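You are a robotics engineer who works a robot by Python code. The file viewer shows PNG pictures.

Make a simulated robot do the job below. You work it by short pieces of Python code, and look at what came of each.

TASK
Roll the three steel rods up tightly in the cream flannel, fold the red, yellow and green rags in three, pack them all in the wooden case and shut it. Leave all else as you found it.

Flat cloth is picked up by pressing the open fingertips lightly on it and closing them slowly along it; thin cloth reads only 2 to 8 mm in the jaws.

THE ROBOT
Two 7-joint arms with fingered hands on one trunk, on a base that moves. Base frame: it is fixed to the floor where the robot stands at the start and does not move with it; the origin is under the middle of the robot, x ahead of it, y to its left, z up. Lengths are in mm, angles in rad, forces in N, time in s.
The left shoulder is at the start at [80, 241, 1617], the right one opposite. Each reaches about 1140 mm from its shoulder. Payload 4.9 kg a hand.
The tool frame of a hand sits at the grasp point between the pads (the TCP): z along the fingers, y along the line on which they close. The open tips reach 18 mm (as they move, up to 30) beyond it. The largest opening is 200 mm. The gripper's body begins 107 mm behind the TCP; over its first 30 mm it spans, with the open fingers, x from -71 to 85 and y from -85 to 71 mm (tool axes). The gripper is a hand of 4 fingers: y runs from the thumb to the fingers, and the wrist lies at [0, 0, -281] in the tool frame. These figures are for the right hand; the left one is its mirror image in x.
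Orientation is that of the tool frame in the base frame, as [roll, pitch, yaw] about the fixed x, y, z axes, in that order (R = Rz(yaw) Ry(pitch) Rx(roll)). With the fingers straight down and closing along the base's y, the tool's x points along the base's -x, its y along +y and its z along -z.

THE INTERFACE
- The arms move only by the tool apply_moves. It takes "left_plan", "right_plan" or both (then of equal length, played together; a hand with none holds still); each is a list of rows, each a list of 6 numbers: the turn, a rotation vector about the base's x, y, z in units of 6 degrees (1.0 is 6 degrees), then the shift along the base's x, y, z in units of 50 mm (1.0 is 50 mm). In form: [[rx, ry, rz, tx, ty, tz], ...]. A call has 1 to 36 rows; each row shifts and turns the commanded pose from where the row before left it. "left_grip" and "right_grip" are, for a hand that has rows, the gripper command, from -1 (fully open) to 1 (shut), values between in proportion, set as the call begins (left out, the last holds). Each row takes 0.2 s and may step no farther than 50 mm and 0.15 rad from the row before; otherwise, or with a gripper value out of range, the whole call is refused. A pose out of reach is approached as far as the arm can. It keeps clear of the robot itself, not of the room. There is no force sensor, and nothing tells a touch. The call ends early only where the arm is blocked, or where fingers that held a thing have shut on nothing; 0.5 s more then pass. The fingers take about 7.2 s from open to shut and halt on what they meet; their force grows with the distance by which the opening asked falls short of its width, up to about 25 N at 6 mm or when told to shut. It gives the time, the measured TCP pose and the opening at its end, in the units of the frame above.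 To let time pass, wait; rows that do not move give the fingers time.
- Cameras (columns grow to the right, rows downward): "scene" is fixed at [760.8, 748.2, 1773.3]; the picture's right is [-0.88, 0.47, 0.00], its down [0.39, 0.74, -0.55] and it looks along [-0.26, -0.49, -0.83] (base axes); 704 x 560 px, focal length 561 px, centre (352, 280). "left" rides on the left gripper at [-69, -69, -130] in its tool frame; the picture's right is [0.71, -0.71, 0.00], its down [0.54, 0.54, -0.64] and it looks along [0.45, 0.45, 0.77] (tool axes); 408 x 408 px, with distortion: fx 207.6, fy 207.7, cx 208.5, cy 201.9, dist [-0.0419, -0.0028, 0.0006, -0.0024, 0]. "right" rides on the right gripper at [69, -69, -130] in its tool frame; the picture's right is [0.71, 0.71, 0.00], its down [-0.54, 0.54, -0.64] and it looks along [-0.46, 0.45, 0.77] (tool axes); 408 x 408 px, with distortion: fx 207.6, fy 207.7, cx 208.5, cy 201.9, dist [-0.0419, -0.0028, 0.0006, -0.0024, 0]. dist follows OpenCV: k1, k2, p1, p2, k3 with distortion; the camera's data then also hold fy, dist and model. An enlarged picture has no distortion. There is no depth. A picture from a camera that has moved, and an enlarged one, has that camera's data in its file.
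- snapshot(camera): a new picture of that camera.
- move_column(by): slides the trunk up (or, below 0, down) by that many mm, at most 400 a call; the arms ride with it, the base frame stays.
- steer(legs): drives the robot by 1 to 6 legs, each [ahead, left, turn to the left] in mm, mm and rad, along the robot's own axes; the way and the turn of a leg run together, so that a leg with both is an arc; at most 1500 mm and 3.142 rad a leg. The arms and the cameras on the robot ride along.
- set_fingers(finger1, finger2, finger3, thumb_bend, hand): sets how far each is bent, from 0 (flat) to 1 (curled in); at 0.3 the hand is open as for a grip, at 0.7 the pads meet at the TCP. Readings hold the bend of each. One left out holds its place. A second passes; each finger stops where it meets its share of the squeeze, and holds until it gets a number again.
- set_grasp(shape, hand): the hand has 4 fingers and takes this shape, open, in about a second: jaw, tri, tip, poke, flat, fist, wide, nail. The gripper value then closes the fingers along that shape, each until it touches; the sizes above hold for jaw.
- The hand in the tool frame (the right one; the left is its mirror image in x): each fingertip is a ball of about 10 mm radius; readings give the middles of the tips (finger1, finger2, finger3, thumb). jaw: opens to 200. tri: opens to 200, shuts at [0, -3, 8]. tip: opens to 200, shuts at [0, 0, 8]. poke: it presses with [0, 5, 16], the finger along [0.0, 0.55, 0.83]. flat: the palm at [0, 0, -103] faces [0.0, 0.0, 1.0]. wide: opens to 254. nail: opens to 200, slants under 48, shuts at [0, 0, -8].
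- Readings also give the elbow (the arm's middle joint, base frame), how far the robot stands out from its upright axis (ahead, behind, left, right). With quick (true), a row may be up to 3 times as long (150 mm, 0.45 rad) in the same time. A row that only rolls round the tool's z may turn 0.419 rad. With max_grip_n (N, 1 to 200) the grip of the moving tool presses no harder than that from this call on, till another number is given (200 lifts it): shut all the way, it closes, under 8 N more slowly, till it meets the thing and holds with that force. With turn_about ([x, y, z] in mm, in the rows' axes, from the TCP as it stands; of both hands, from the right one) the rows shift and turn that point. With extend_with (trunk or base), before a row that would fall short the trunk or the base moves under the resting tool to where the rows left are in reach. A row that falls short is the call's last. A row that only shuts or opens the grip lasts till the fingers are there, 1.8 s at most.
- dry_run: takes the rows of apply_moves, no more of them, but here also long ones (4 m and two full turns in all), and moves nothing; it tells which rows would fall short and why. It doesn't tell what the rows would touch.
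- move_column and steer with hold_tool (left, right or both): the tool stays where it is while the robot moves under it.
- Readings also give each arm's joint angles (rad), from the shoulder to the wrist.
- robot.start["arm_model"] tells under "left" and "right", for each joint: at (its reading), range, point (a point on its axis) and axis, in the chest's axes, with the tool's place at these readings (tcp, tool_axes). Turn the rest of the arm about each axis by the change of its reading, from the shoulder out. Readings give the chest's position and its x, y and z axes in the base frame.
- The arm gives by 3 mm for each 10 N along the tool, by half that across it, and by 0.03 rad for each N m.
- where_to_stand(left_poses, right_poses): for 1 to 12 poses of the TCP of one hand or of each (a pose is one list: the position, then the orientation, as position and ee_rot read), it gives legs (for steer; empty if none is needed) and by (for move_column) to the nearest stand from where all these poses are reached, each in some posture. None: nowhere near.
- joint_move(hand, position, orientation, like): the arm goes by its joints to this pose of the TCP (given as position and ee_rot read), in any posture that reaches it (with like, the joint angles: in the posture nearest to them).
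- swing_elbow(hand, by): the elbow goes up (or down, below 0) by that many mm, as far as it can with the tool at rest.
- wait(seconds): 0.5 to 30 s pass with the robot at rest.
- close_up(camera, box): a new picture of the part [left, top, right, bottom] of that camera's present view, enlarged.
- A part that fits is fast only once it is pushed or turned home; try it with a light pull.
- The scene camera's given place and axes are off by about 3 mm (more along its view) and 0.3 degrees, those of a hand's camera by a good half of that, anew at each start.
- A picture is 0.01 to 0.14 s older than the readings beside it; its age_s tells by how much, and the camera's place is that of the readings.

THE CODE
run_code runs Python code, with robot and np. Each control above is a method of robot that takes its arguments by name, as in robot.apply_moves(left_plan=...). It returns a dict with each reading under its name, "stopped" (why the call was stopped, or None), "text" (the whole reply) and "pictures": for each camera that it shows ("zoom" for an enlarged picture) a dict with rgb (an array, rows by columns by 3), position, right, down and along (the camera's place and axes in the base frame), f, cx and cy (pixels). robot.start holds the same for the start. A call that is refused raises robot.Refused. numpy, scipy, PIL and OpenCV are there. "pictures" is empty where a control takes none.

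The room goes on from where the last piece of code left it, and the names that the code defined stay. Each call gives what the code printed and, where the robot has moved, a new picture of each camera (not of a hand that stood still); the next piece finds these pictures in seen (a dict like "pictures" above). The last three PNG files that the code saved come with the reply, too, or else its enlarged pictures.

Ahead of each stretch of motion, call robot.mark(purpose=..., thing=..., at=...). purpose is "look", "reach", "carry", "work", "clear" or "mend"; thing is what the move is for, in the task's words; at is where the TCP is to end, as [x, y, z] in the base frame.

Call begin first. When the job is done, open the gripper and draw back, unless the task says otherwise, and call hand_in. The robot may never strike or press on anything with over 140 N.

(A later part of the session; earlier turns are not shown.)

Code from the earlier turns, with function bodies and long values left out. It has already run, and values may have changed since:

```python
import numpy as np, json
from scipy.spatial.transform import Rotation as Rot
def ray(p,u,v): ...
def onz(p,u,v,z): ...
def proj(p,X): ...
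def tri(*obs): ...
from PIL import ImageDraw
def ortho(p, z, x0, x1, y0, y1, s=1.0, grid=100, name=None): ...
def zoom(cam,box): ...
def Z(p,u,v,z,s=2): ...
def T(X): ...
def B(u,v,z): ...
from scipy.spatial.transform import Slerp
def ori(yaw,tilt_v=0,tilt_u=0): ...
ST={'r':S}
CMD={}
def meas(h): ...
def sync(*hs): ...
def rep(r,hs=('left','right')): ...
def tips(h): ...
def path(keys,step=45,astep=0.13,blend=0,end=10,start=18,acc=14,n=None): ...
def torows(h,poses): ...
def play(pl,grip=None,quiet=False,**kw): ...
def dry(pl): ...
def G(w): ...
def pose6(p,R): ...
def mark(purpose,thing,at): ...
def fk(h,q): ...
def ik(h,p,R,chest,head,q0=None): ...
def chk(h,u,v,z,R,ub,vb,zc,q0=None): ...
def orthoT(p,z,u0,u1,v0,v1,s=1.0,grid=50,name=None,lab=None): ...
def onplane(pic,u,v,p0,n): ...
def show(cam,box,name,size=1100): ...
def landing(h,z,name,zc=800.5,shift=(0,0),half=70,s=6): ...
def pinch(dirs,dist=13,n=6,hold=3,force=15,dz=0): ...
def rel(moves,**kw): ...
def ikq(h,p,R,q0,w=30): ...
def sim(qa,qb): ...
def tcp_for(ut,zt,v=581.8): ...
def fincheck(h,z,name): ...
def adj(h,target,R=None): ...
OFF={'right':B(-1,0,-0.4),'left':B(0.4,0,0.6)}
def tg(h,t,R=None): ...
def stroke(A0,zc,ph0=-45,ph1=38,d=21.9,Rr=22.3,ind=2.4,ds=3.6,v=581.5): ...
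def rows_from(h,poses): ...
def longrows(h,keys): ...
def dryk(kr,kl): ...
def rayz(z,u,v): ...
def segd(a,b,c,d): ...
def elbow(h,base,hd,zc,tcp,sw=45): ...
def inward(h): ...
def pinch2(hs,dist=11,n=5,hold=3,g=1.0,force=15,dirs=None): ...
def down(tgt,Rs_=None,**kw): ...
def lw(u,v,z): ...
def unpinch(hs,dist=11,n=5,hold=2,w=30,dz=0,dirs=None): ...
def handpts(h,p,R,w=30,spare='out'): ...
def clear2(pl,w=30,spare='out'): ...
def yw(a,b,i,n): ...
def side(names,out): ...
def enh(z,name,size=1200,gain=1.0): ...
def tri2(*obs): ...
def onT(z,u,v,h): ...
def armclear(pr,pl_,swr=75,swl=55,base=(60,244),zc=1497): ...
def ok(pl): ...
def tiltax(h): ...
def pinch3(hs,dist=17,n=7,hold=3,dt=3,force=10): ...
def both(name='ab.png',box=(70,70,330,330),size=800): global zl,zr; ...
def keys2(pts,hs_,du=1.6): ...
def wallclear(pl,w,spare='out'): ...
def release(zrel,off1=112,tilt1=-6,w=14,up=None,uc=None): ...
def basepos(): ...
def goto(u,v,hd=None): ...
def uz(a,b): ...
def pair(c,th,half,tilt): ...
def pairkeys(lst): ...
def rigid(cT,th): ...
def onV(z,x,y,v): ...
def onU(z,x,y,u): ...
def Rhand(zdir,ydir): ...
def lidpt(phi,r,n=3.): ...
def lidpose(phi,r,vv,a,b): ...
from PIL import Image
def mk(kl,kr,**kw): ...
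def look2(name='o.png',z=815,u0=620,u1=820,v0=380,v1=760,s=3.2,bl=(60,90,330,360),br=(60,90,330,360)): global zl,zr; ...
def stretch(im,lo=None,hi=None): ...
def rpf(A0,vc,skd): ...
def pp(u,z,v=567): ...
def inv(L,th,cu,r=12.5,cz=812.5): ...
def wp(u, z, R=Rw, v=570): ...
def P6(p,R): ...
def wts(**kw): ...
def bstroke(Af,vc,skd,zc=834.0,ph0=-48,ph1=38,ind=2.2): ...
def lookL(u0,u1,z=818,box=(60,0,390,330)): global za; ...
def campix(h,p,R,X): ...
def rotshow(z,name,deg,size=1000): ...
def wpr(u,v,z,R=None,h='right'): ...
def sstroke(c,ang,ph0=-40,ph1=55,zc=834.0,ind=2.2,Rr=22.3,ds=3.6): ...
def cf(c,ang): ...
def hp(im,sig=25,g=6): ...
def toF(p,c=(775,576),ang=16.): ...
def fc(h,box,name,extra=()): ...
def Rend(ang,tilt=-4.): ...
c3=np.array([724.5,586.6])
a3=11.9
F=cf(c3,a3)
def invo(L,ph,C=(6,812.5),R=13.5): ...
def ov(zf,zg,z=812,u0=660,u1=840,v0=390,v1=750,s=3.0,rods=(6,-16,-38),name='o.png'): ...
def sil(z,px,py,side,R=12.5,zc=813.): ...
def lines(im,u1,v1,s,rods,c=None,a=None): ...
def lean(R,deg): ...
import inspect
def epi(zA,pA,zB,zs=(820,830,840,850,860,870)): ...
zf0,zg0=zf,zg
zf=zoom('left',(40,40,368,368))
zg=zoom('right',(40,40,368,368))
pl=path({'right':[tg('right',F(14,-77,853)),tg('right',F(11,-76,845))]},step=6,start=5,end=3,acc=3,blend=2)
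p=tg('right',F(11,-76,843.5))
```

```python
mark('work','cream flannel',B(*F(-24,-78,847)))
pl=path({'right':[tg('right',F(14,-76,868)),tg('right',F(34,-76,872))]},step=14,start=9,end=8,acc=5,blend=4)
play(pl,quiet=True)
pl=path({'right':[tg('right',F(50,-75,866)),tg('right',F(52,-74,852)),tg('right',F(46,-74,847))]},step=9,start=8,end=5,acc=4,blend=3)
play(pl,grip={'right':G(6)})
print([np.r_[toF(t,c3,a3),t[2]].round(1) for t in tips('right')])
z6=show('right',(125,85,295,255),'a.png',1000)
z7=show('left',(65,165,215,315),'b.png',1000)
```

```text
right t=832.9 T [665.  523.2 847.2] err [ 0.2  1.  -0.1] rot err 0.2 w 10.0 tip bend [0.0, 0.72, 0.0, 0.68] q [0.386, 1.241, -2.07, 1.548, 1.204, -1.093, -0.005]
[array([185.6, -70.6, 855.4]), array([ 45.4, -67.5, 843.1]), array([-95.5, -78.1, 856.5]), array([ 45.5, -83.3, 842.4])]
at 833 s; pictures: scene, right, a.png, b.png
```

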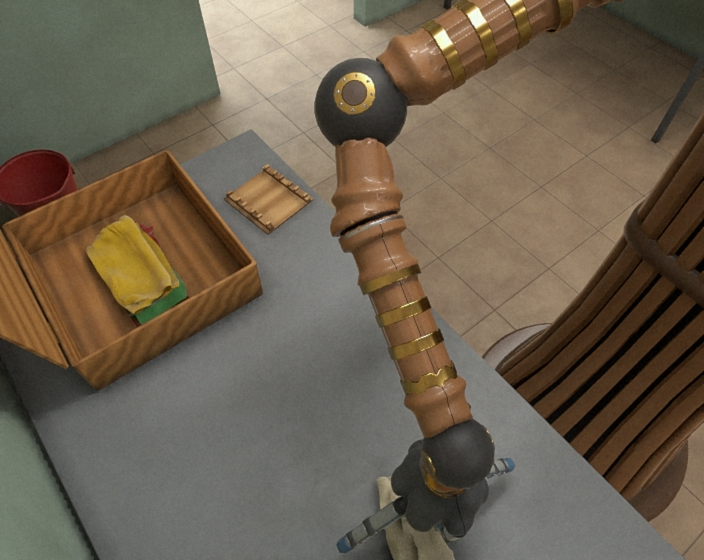

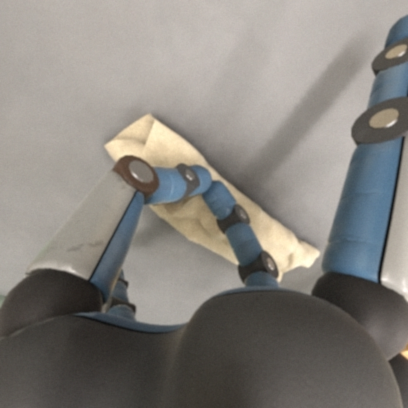

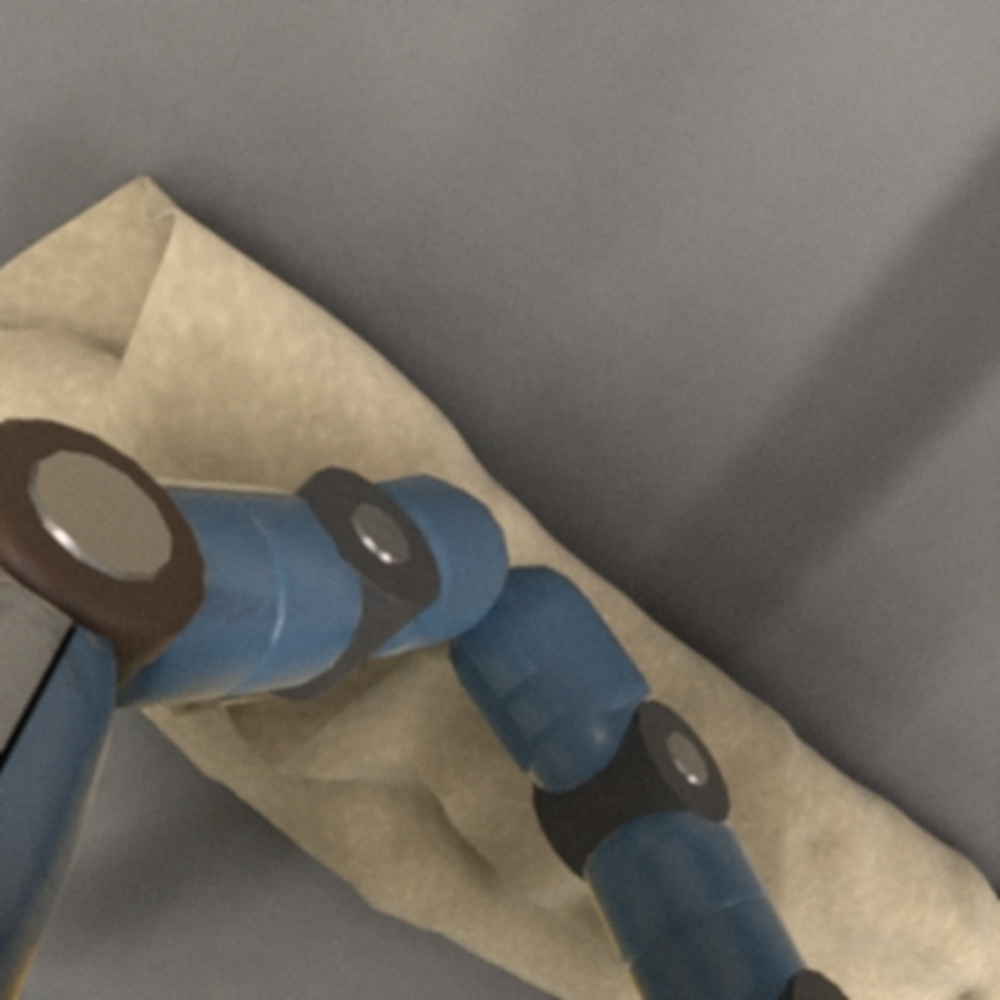

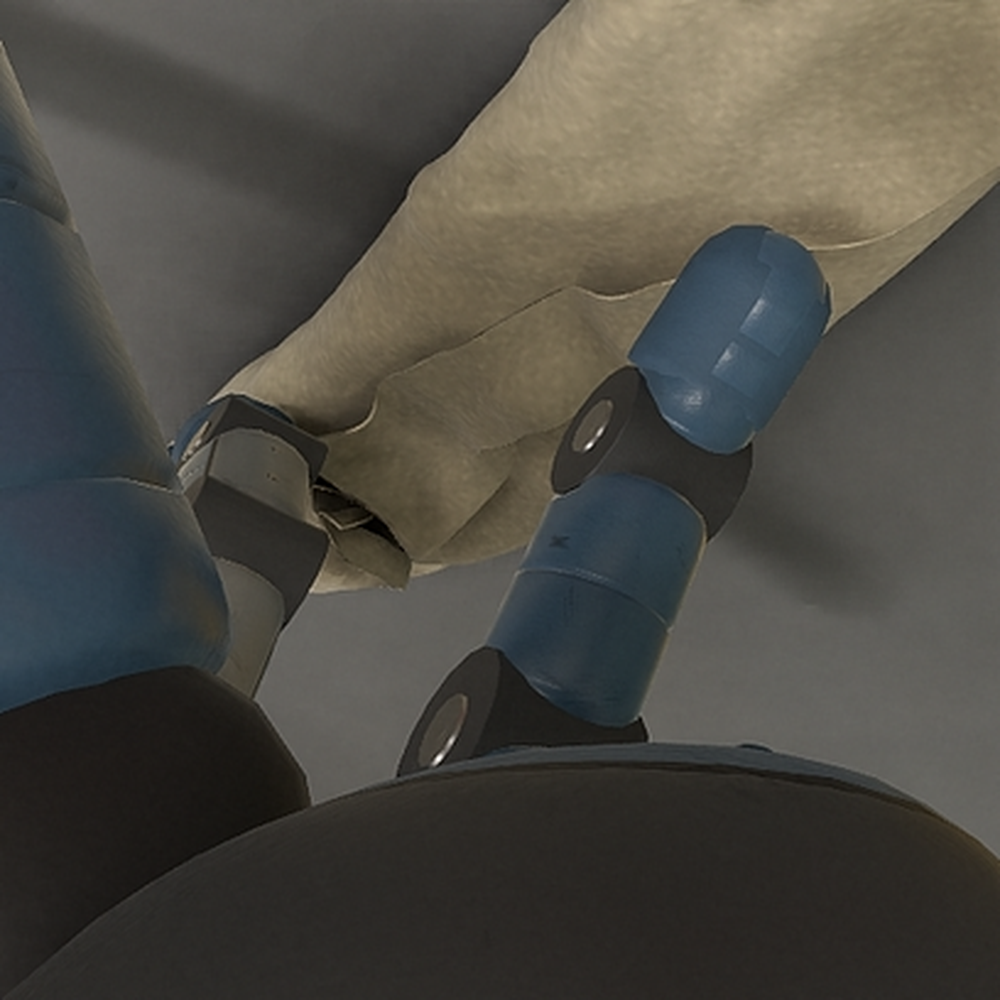

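```python
print(ST['r']['right_fertips'] if 'right_fertips' in ST['r'] else ST['r']['right_fingertips'])
def circ(z,P,name,rad=10):
    im=Image.fromarray(z['rgb']);k=z['k'];im=im.resize((int(im.size[0]*k),int(im.size[1]*k)),Image.LANCZOS);dr=ImageDraw.Draw(im)
    for p in P:
        X=B(*p);q=proj(z,np.array([X]))[0]*k; d=(X-np.array(z['position']))@np.array(z['along']); r=rad*z['f']/d*k
        dr.ellipse([q[0]-r,q[1]-r,q[0]+r,q[1]+r],outline=(255,0,0))
    im.save(name)
circ(z6,tips('right'),'a.png');circ(z7,tips('right'),'b.png')
print(ST['r']['text'])
```

```text
[[140.5, 0.1, -8.2], [0.4, 6.8, 4.1], [-140.7, -0.3, -9.3], [0.1, -9.0, 4.8]]
t: 832.9
left_position: [604.0, 817.1, 892.1]
left_ee_rot: [3.142, 0.0, -0.059]
left_grip_width: 59.5
left_shape: tip
left_bend: [0.0, 0.58, 0.0, 0.58]
left_fingertips: [[-145.2, 0.0, -12.7], [-0.4, 39.4, 8.2], [145.1, 0.2, -12.8], [-0.1, -39.8, 8.0]]
left_joint angles: [0.581, 1.349, -2.068, 1.529, 1.337, -1.075, -0.733]
left_elbow: [341.9, 1070.0, 1381.0]
right_position: [564.9, 630.0, 847.2]
right_ee_rot: [-3.14, 0.0, 3.082]
right_grip_width: 10.0
right_shape: tip
right_bend: [0.0, 0.72, 0.0, 0.68]
right_fingertips: [[140.5, 0.1, -8.2], [0.4, 6.8, 4.1], [-140.7, -0.3, -9.3], [0.1, -9.0, 4.8]]
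right_joint angles: [0.386, 1.241, -2.07, 1.548, 1.204, -1.093, -0.005]
right_elbow: [495.9, 273.0, 1334.0]
right joints allow a turn about the tool's z of: [3.665, -2.967]
trunk travel left (down, up): [-517.0, 323.0]
robot x, y, heading: [-38.6, 550.8, 0.166]
stands out: [830.0, 300.0, 540.0, 450.0]
chest position: [-29.9, 553.6, 1498.0]
chest axes: [[0.9859, 0.1672, -0.0053], [-0.1672, 0.9859, -0.0005], [0.0052, 0.0014, 1.0]]
at 833 s; pictures: a.png, b.png
```

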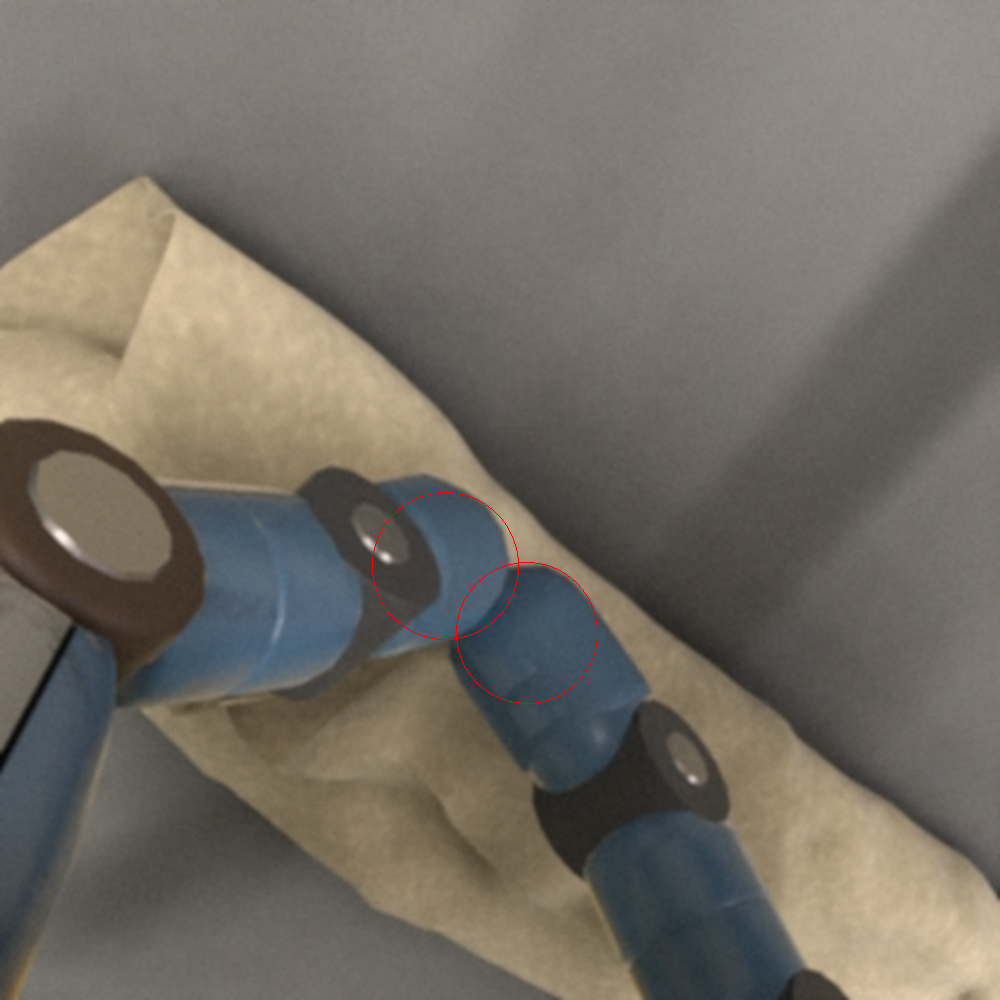

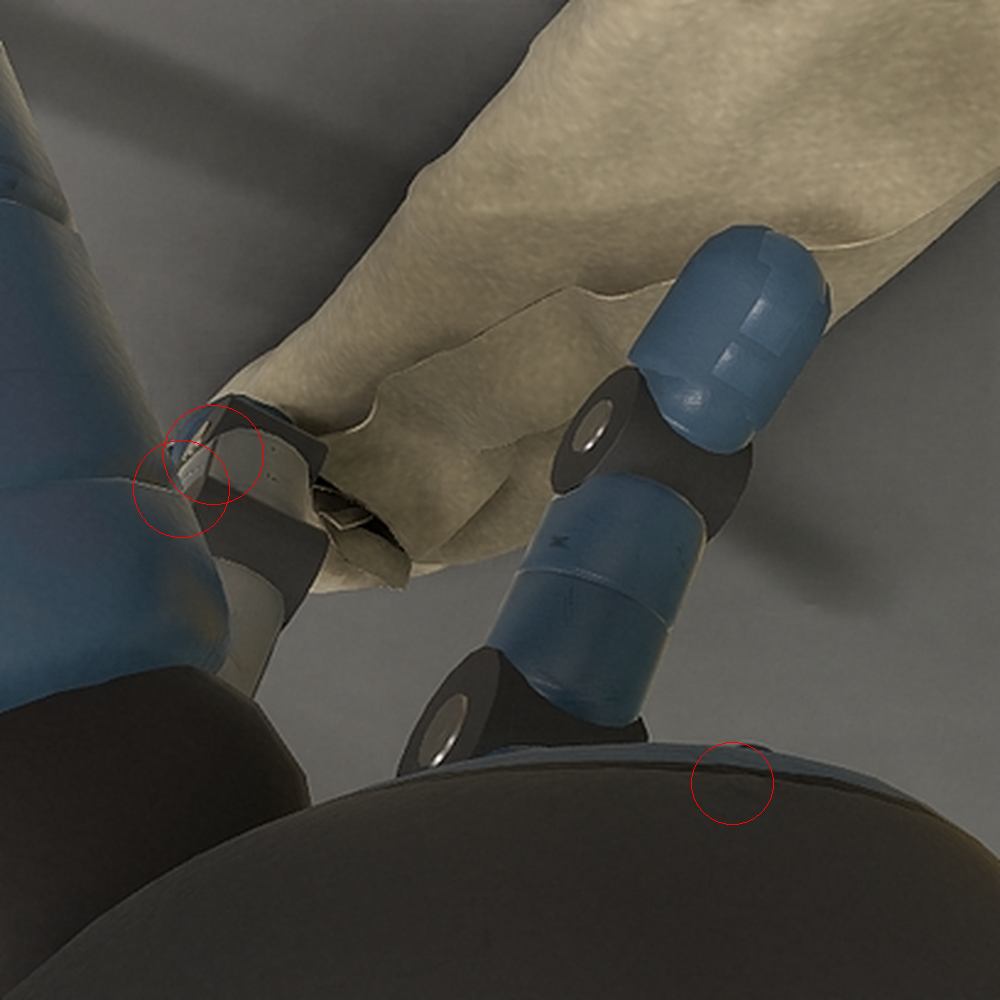

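```python
pl=path({'right':[tg('right',F(40,-73,843.2)),tg('right',F(-12,-75,843.2))]},step=9,start=5,end=6,acc=3,blend=1)
play(pl)
print([np.r_[toF(t,c3,a3),t[2]].round(1) for t in tips('right')])
z6=show('right',(125,85,295,255),'a.png',1000)
z7=show('left',(65,165,215,315),'b.png',1000)
```

```text
right t=834.8 T [721.4 509.9 843.3] err [-0.   0.7 -0.2] rot err 0.2 w 5.1 tip bend [0.0, 0.69, 0.0, 0.69] q [0.356, 1.232, -2.03, 1.379, 1.283, -1.077, -0.168]
[array([131. , -72.1, 854.5]), array([-13.1, -63.8, 834.5]), array([-158. ,  -80. ,  856.3]), array([-12.8, -88.7, 834.7])]
at 835 s; pictures: scene, right, a.png, b.png
```

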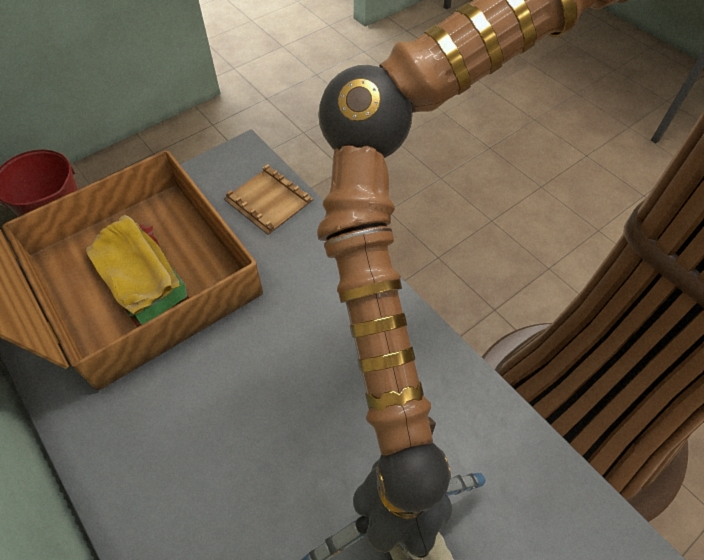

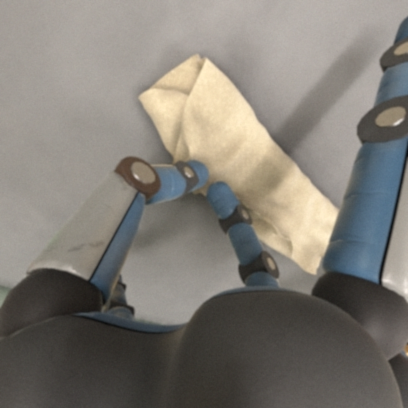

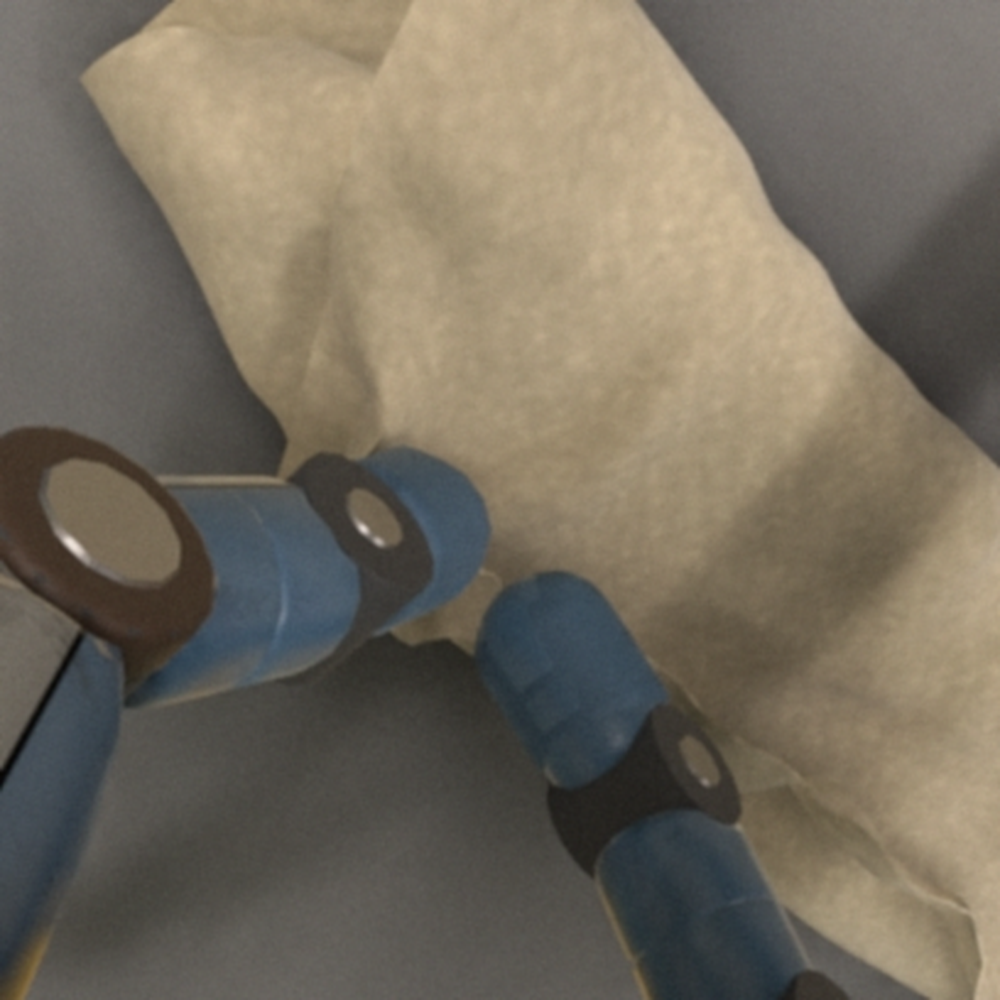

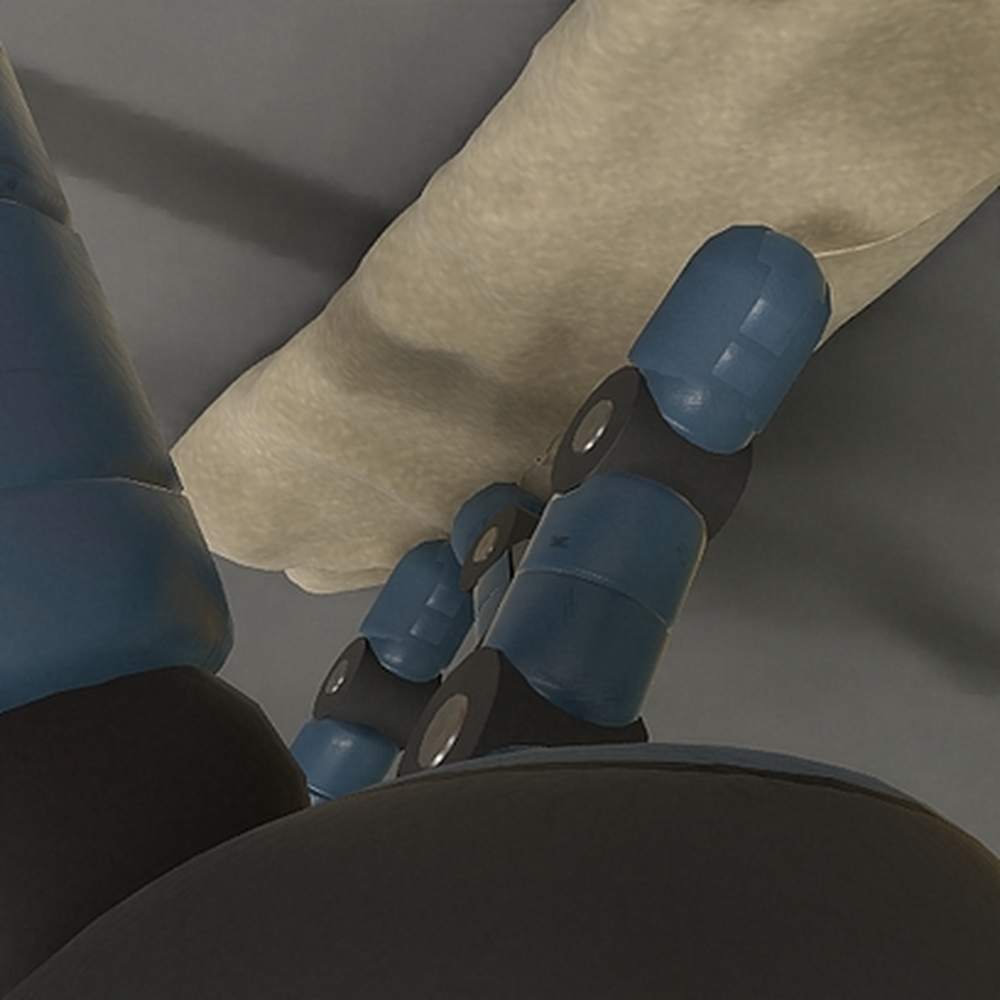

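```python
pl=path({'right':[tg('right',F(-16,-75,844.5)),tg('right',F(-36,-77,843.5)),tg('right',F(-42,-80,858)),tg('right',F(-30,-95,900))]},step=18,start=6,end=10,acc=3,blend=3)
print(len(pl['right']),clear2(pl,10))
mark('clear','cream flannel',B(*F(-30,-95,900)))
play(pl)
zf=zoom('left',(40,40,368,368)); zg=zoom('right',(40,40,368,368))
Image.fromarray(np.hstack([np.array(Image.fromarray(z['rgb']).crop((40,30,330,320)).resize((900,900),Image.LANCZOS)) for z in (zf,zg)])).save('ab.png')
ov(zf,zg,z=815,u0=630,u1=810,v0=400,v1=770,s=3.2,rods=(33,11,-11))
```

```text
8 [59, 62, 67, 70, 73, 76, 77, 79]
right t=837.2 T [734.7 486.6 899.8] err [-0.1  0.6 -0.5] rot err 0.2 w 5.1 tip bend [0.0, 0.69, 0.0, 0.69] q [0.421, 1.319, -2.005, 1.473, 1.332, -1.124, -0.178]
at 837 s; pictures: scene, right, ab.png, o.png
```

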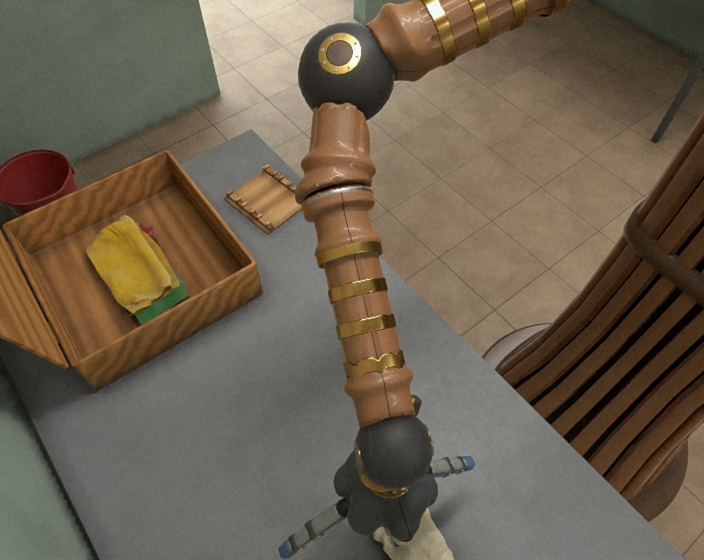

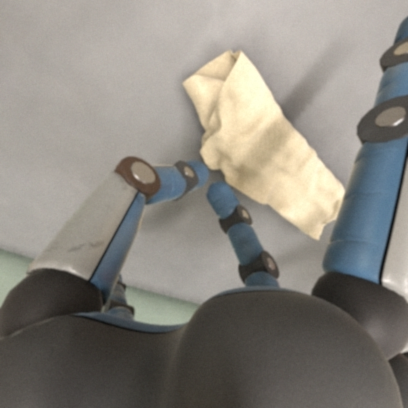

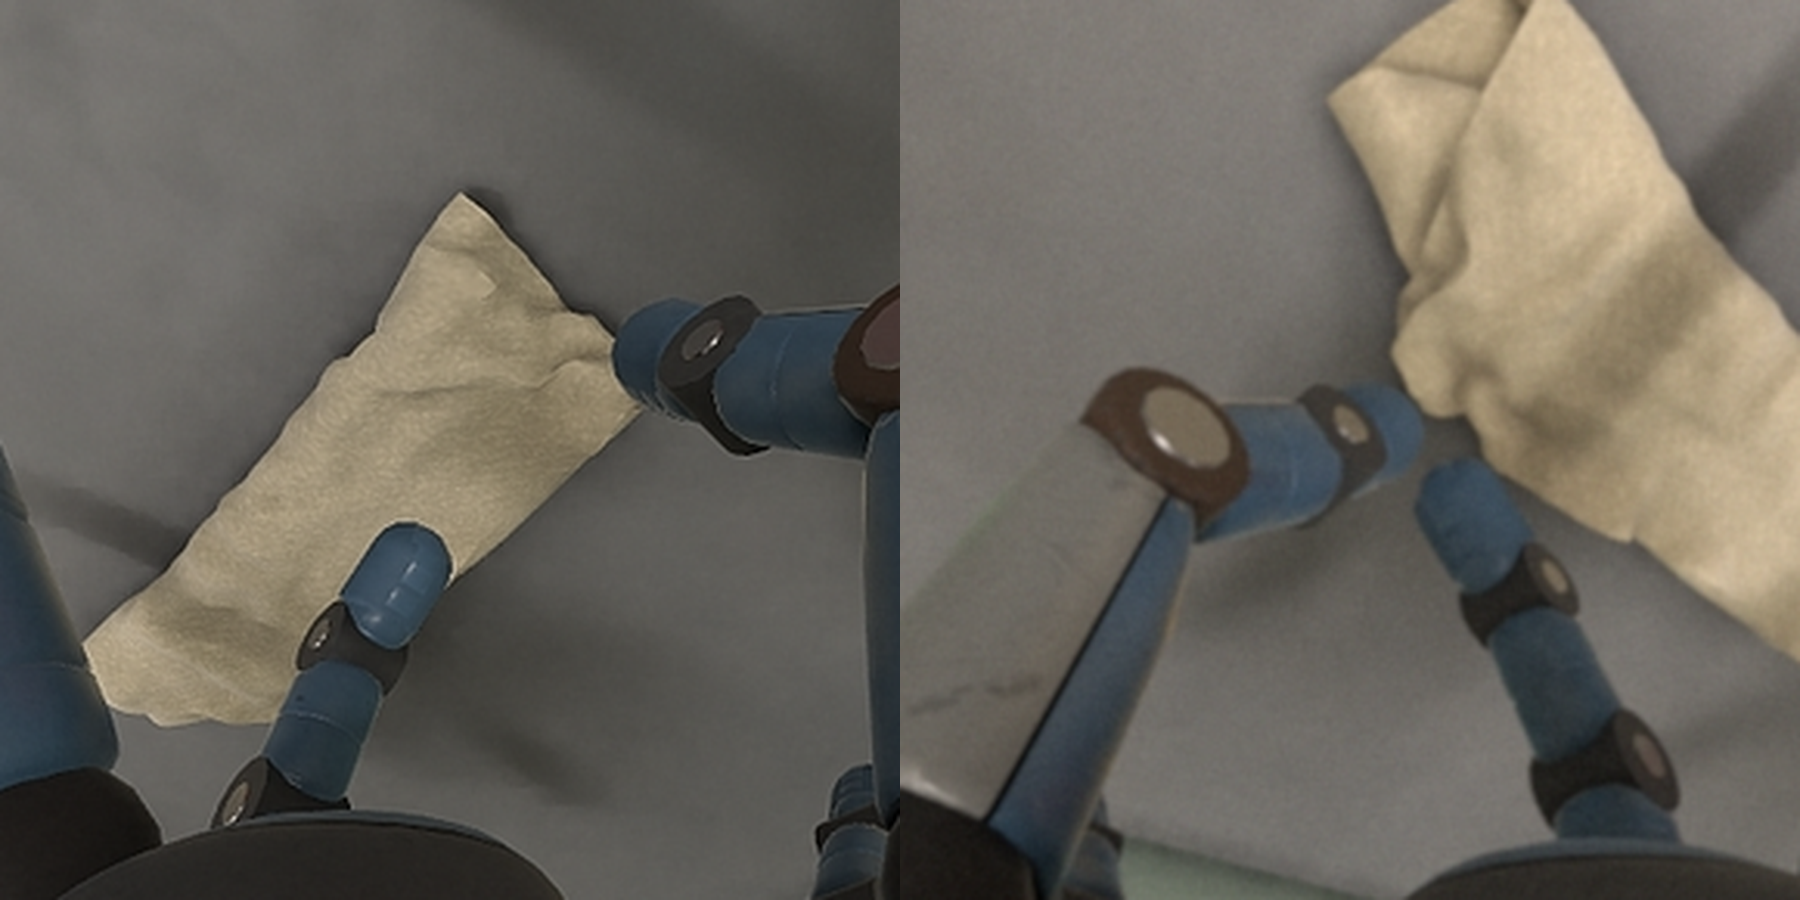

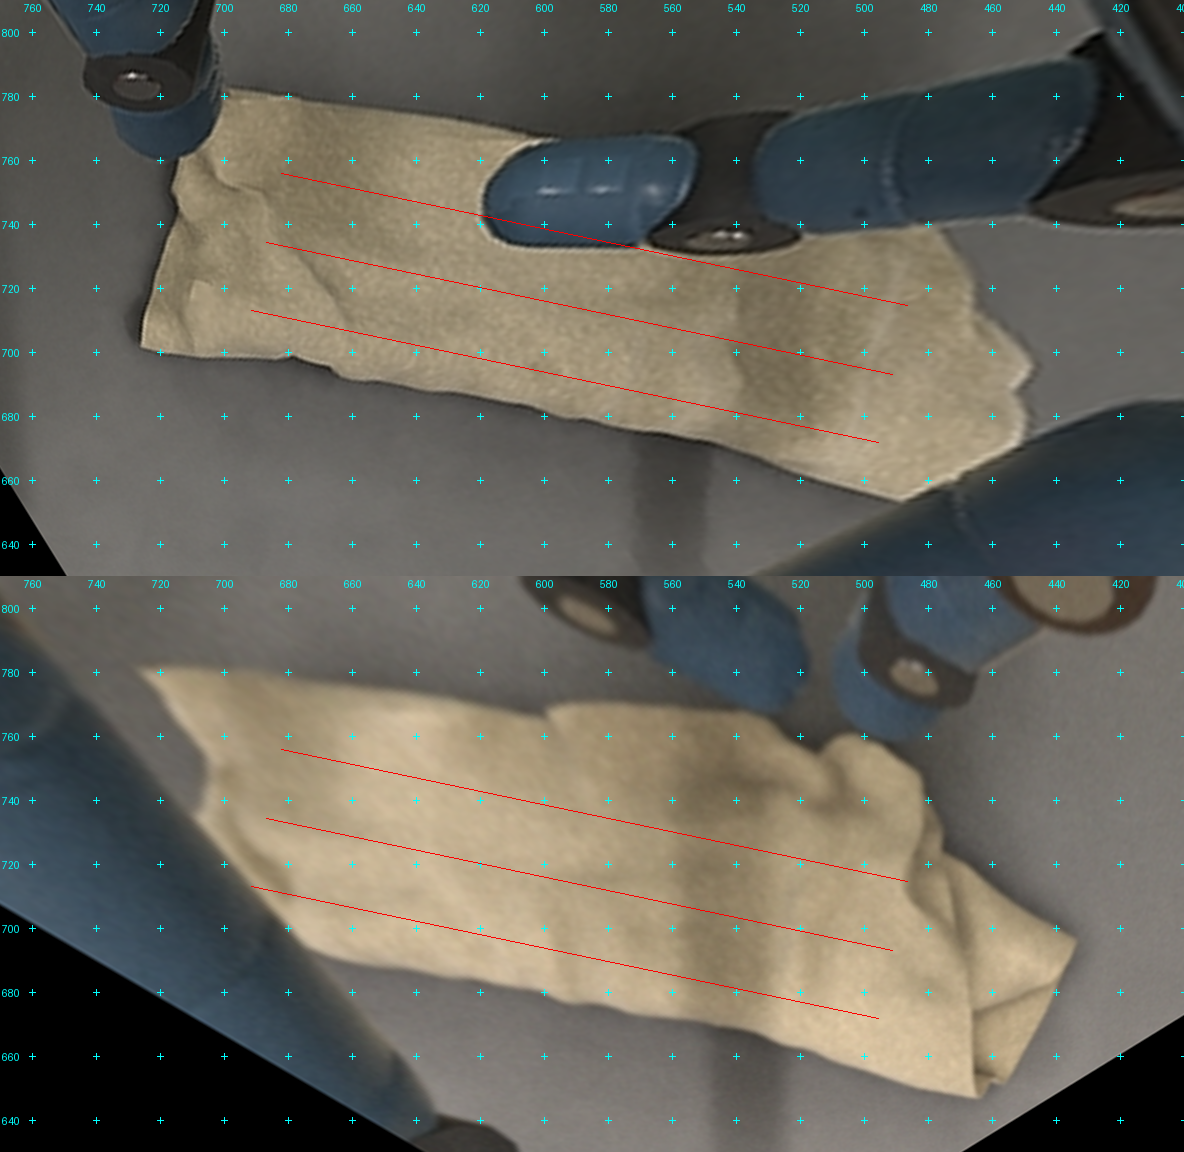

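```python
s=robot.snapshot(camera='scene')['pictures']['scene']; s['k']=1
for p in [(220,95),(75,165),(0,205),(253,130),(183,163)]:
    print(p,np.round(onT(s,*p,0)),np.round(onT(s,*p,801)))
z1=show('left',(70,90,250,270),'a.png',1100)
z2=show('right',(170,40,370,240),'b.png',1100)
z3=show('scene',(360,470,480,560),'c.png',1000)
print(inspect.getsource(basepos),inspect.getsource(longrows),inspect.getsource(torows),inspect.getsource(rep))
```

```text
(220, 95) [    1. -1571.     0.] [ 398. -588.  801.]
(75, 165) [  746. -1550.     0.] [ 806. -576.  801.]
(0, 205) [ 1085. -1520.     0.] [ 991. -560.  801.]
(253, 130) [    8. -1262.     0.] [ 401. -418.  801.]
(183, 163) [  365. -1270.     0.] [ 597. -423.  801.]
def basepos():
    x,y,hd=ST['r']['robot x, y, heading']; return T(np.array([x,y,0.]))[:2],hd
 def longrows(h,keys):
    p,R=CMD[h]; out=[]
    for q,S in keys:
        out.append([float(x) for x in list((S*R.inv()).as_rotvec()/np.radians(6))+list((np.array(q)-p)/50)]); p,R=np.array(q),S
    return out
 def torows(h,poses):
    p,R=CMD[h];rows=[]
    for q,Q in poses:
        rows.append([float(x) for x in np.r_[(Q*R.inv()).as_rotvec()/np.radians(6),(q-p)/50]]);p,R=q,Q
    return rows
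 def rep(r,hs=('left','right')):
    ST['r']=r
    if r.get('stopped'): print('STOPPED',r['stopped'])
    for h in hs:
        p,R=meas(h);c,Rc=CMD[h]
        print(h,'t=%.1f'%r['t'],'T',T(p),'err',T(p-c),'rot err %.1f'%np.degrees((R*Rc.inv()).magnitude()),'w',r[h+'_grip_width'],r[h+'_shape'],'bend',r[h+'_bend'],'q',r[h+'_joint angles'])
at 837 s; pictures: a.png, b.png, c.png
```

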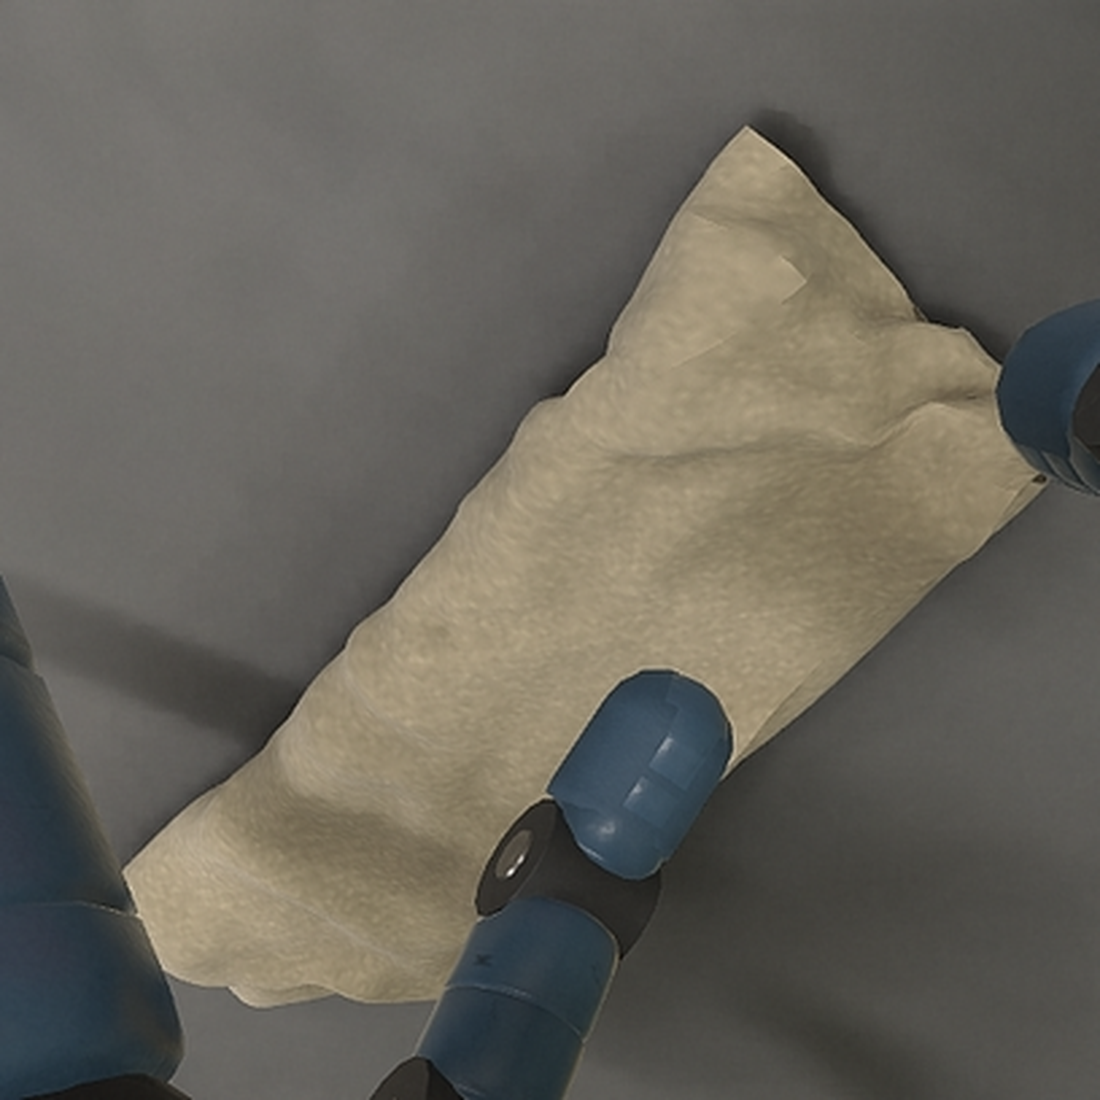

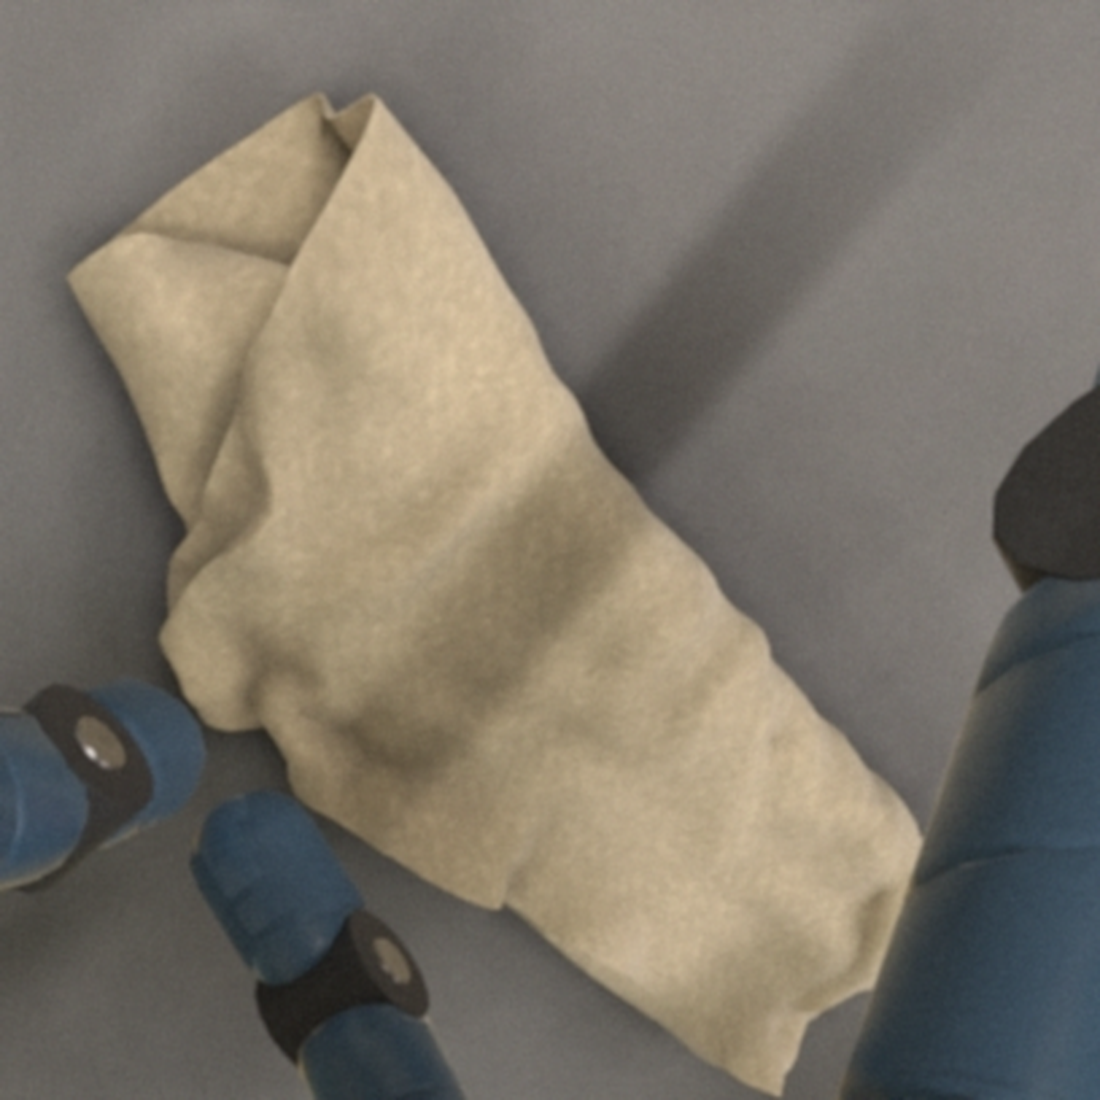

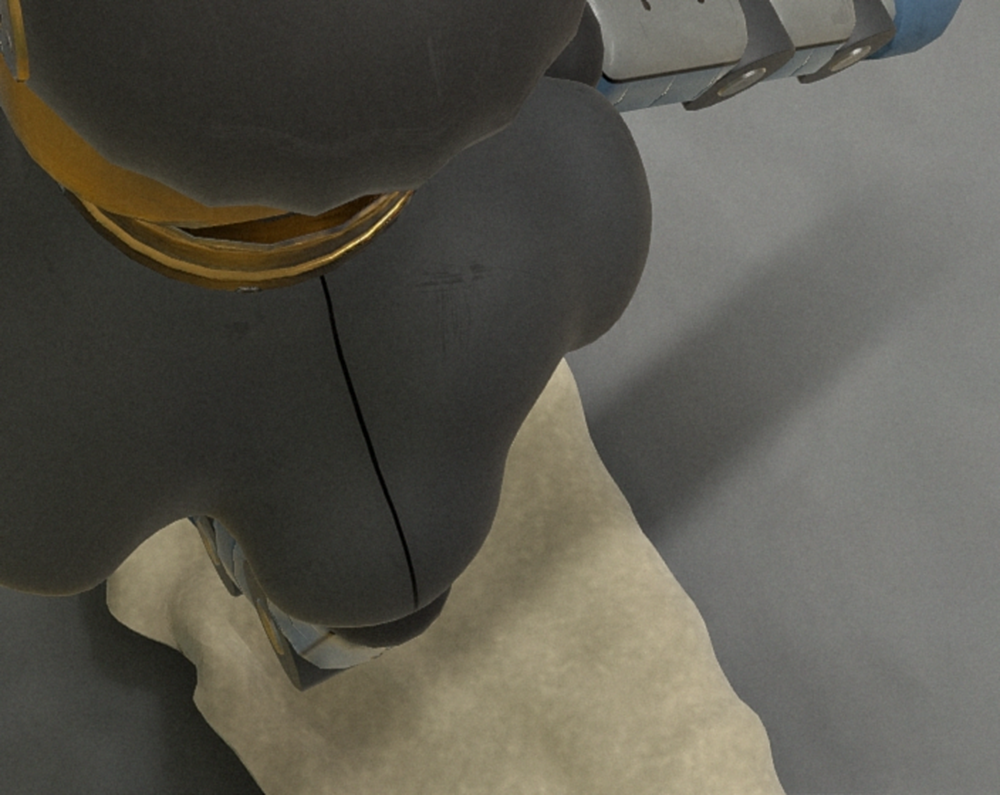

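```python
print('left', [sil(z1,*p,1) for p in [(680,205),(640,280),(608,355),(565,395),(505,455),(460,505),(420,560),(388,603),(340,652),(290,715),(262,752),(215,790),(130,862)]])
print('left far', [sil(z1,*p,-1) for p in [(1040,485),(975,552),(900,622),(820,700),(745,762)]])
print('right',[sil(z2,*p,1) for p in [(450,185),(520,305),(555,372),(600,445),(650,508),(720,592),(775,660),(825,720),(870,768)]])
print('right far',[sil(z2,*p,-1) for p in [(160,640),(210,725),(290,780),(400,862),(500,908),(510,905),(600,975),(700,1048)]])
print('scene',[sil(z3,*p,1) for p in [(590,425),(640,525),(700,612),(735,690),(775,770)]])
# earlier, tight outline
print('before', [sil(z7,*p,1) for p in [(535,45),(460,152),(385,230),(325,310),(280,345)]])
```

```text
left [(38.2, 113.9), (35.2, 99.1), (30.8, 84.0), (31.9, 72.1), (32.9, 53.9), (33.1, 38.3), (31.9, 21.4), (31.0, 7.3), (31.8, -11.6), (30.9, -35.8), (30.2, -50.9), (32.5, -70.2), (36.6, -109.2)]
left far [(-19.3, 120.2), (-21.6, 100.8), (-23.2, 77.8), (-25.6, 50.1), (-25.9, 24.0)]
right [(39.3, -117.0), (36.7, -93.2), (34.5, -79.2), (33.0, -61.6), (33.1, -43.6), (33.7, -16.8), (34.0, 6.8), (34.5, 29.6), (35.8, 50.2)]
right far [(-31.6, -96.2), (-39.4, -73.2), (-37.1, -48.4), (-35.0, -9.3), (-26.7, 22.2), (-24.2, 23.3), (-22.3, 63.1), (-18.6, 111.3)]
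scene [(34.9, -59.5), (34.4, -39.8), (36.7, -21.7), (35.7, -7.3), (35.3, 7.6)]
before [(33.2, 38.8), (30.6, 8.2), (31.5, -19.6), (29.9, -48.4), (32.1, -64.9)]
at 837 s; pictures: none, as the robot has not moved
```

```python
OFF['right']=meas('right')[0]-CMD['right'][0]; OFF['left']=meas('left')[0]-CMD['left'][0]
R0=CMD['left'][1]; RL=ori(-102)
Rm=Slerp([0,1],Rot.concatenate([R0,RL]))(0.4)
pl=path({'left':[tg('left',F(3,75,900),Rm),tg('left',F(9.6,-3,895),RL)],'right':[tg('right',(680,380,905)),tg('right',(620,300,900))]},step=40,astep=0.14,blend=12)
print(len(pl['left']),clear2(pl,60),ok(pl))
print([ (np.round(T(p[0])),np.round(T(q[0]))) for p,q in zip(pl['left'],pl['right'])][::3])
```

```text
14 [60, 67, 81, 100, 122, 140, 132, 113, 95, 80, 71, 69, 72, 74] True
[(array([734., 698., 894.]), array([730., 476., 901.])), (array([735., 675., 899.]), array([698., 414., 904.])), (array([731., 647., 900.]), array([668., 364., 905.])), (array([722., 616., 898.]), array([643., 330., 902.])), (array([714., 589., 896.]), array([622., 302., 901.]))]
at 837 s; pictures: scene
```

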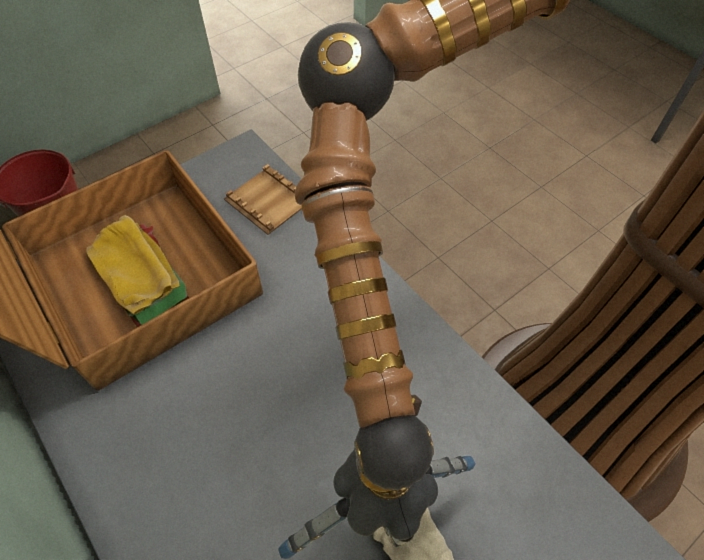

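```python
mark('reach','cream flannel roll',B(*F(9.6,-3,822)))
play(pl,grip={'left':G(130)})
r=robot.set_grasp(shape='wide',hand='left'); ST['r']=r
print(r['left_grip_width'],r['left_fingertips'],r['left_bend'])
print([np.r_[toF(t,c3,a3),t[2]].round(1) for t in tips('left')])
zf=zoom('left',(0,0,408,408)); zg=zoom('right',(130,70,400,340))
Image.fromarray(np.hstack([np.array(Image.fromarray(z['rgb']).resize((900,900),Image.LANCZOS)) for z in (zf,zg)])).save('ab.png')
z3=show('scene',(330,440,490,560),'c.png',1000)
```

```text
left t=841.2 T [715.1 585.5 894.5] err [ 1.9 -1.3 -1.8] rot err 0.4 w 130.7 tip bend [0.0, 0.44, 0.0, 0.44] q [0.442, 1.203, -1.894, 1.501, 1.204, -1.248, 0.979]
right t=841.2 T [619.7 300.6 900.1] err [-0.5  1.2 -0.4] rot err 0.1 w 5.1 tip bend [0.0, 0.69, 0.0, 0.69] q [0.869, 1.414, -2.196, 1.892, 1.171, -1.047, -0.161]
223.7 [[-138.3, -0.2, -9.7], [-0.2, 136.9, -7.3], [136.3, -0.3, -7.6], [-0.1, -132.8, -7.2]] [0.11, 0.12, 0.12, 0.09]
[array([   9.7, -141.2,  904. ]), array([-127.4,   -3.1,  901.2]), array([  9.7, 133.4, 902.7]), array([142.3,  -3. , 902.6])]
at 842 s; pictures: scene, right, left, ab.png, c.png
```

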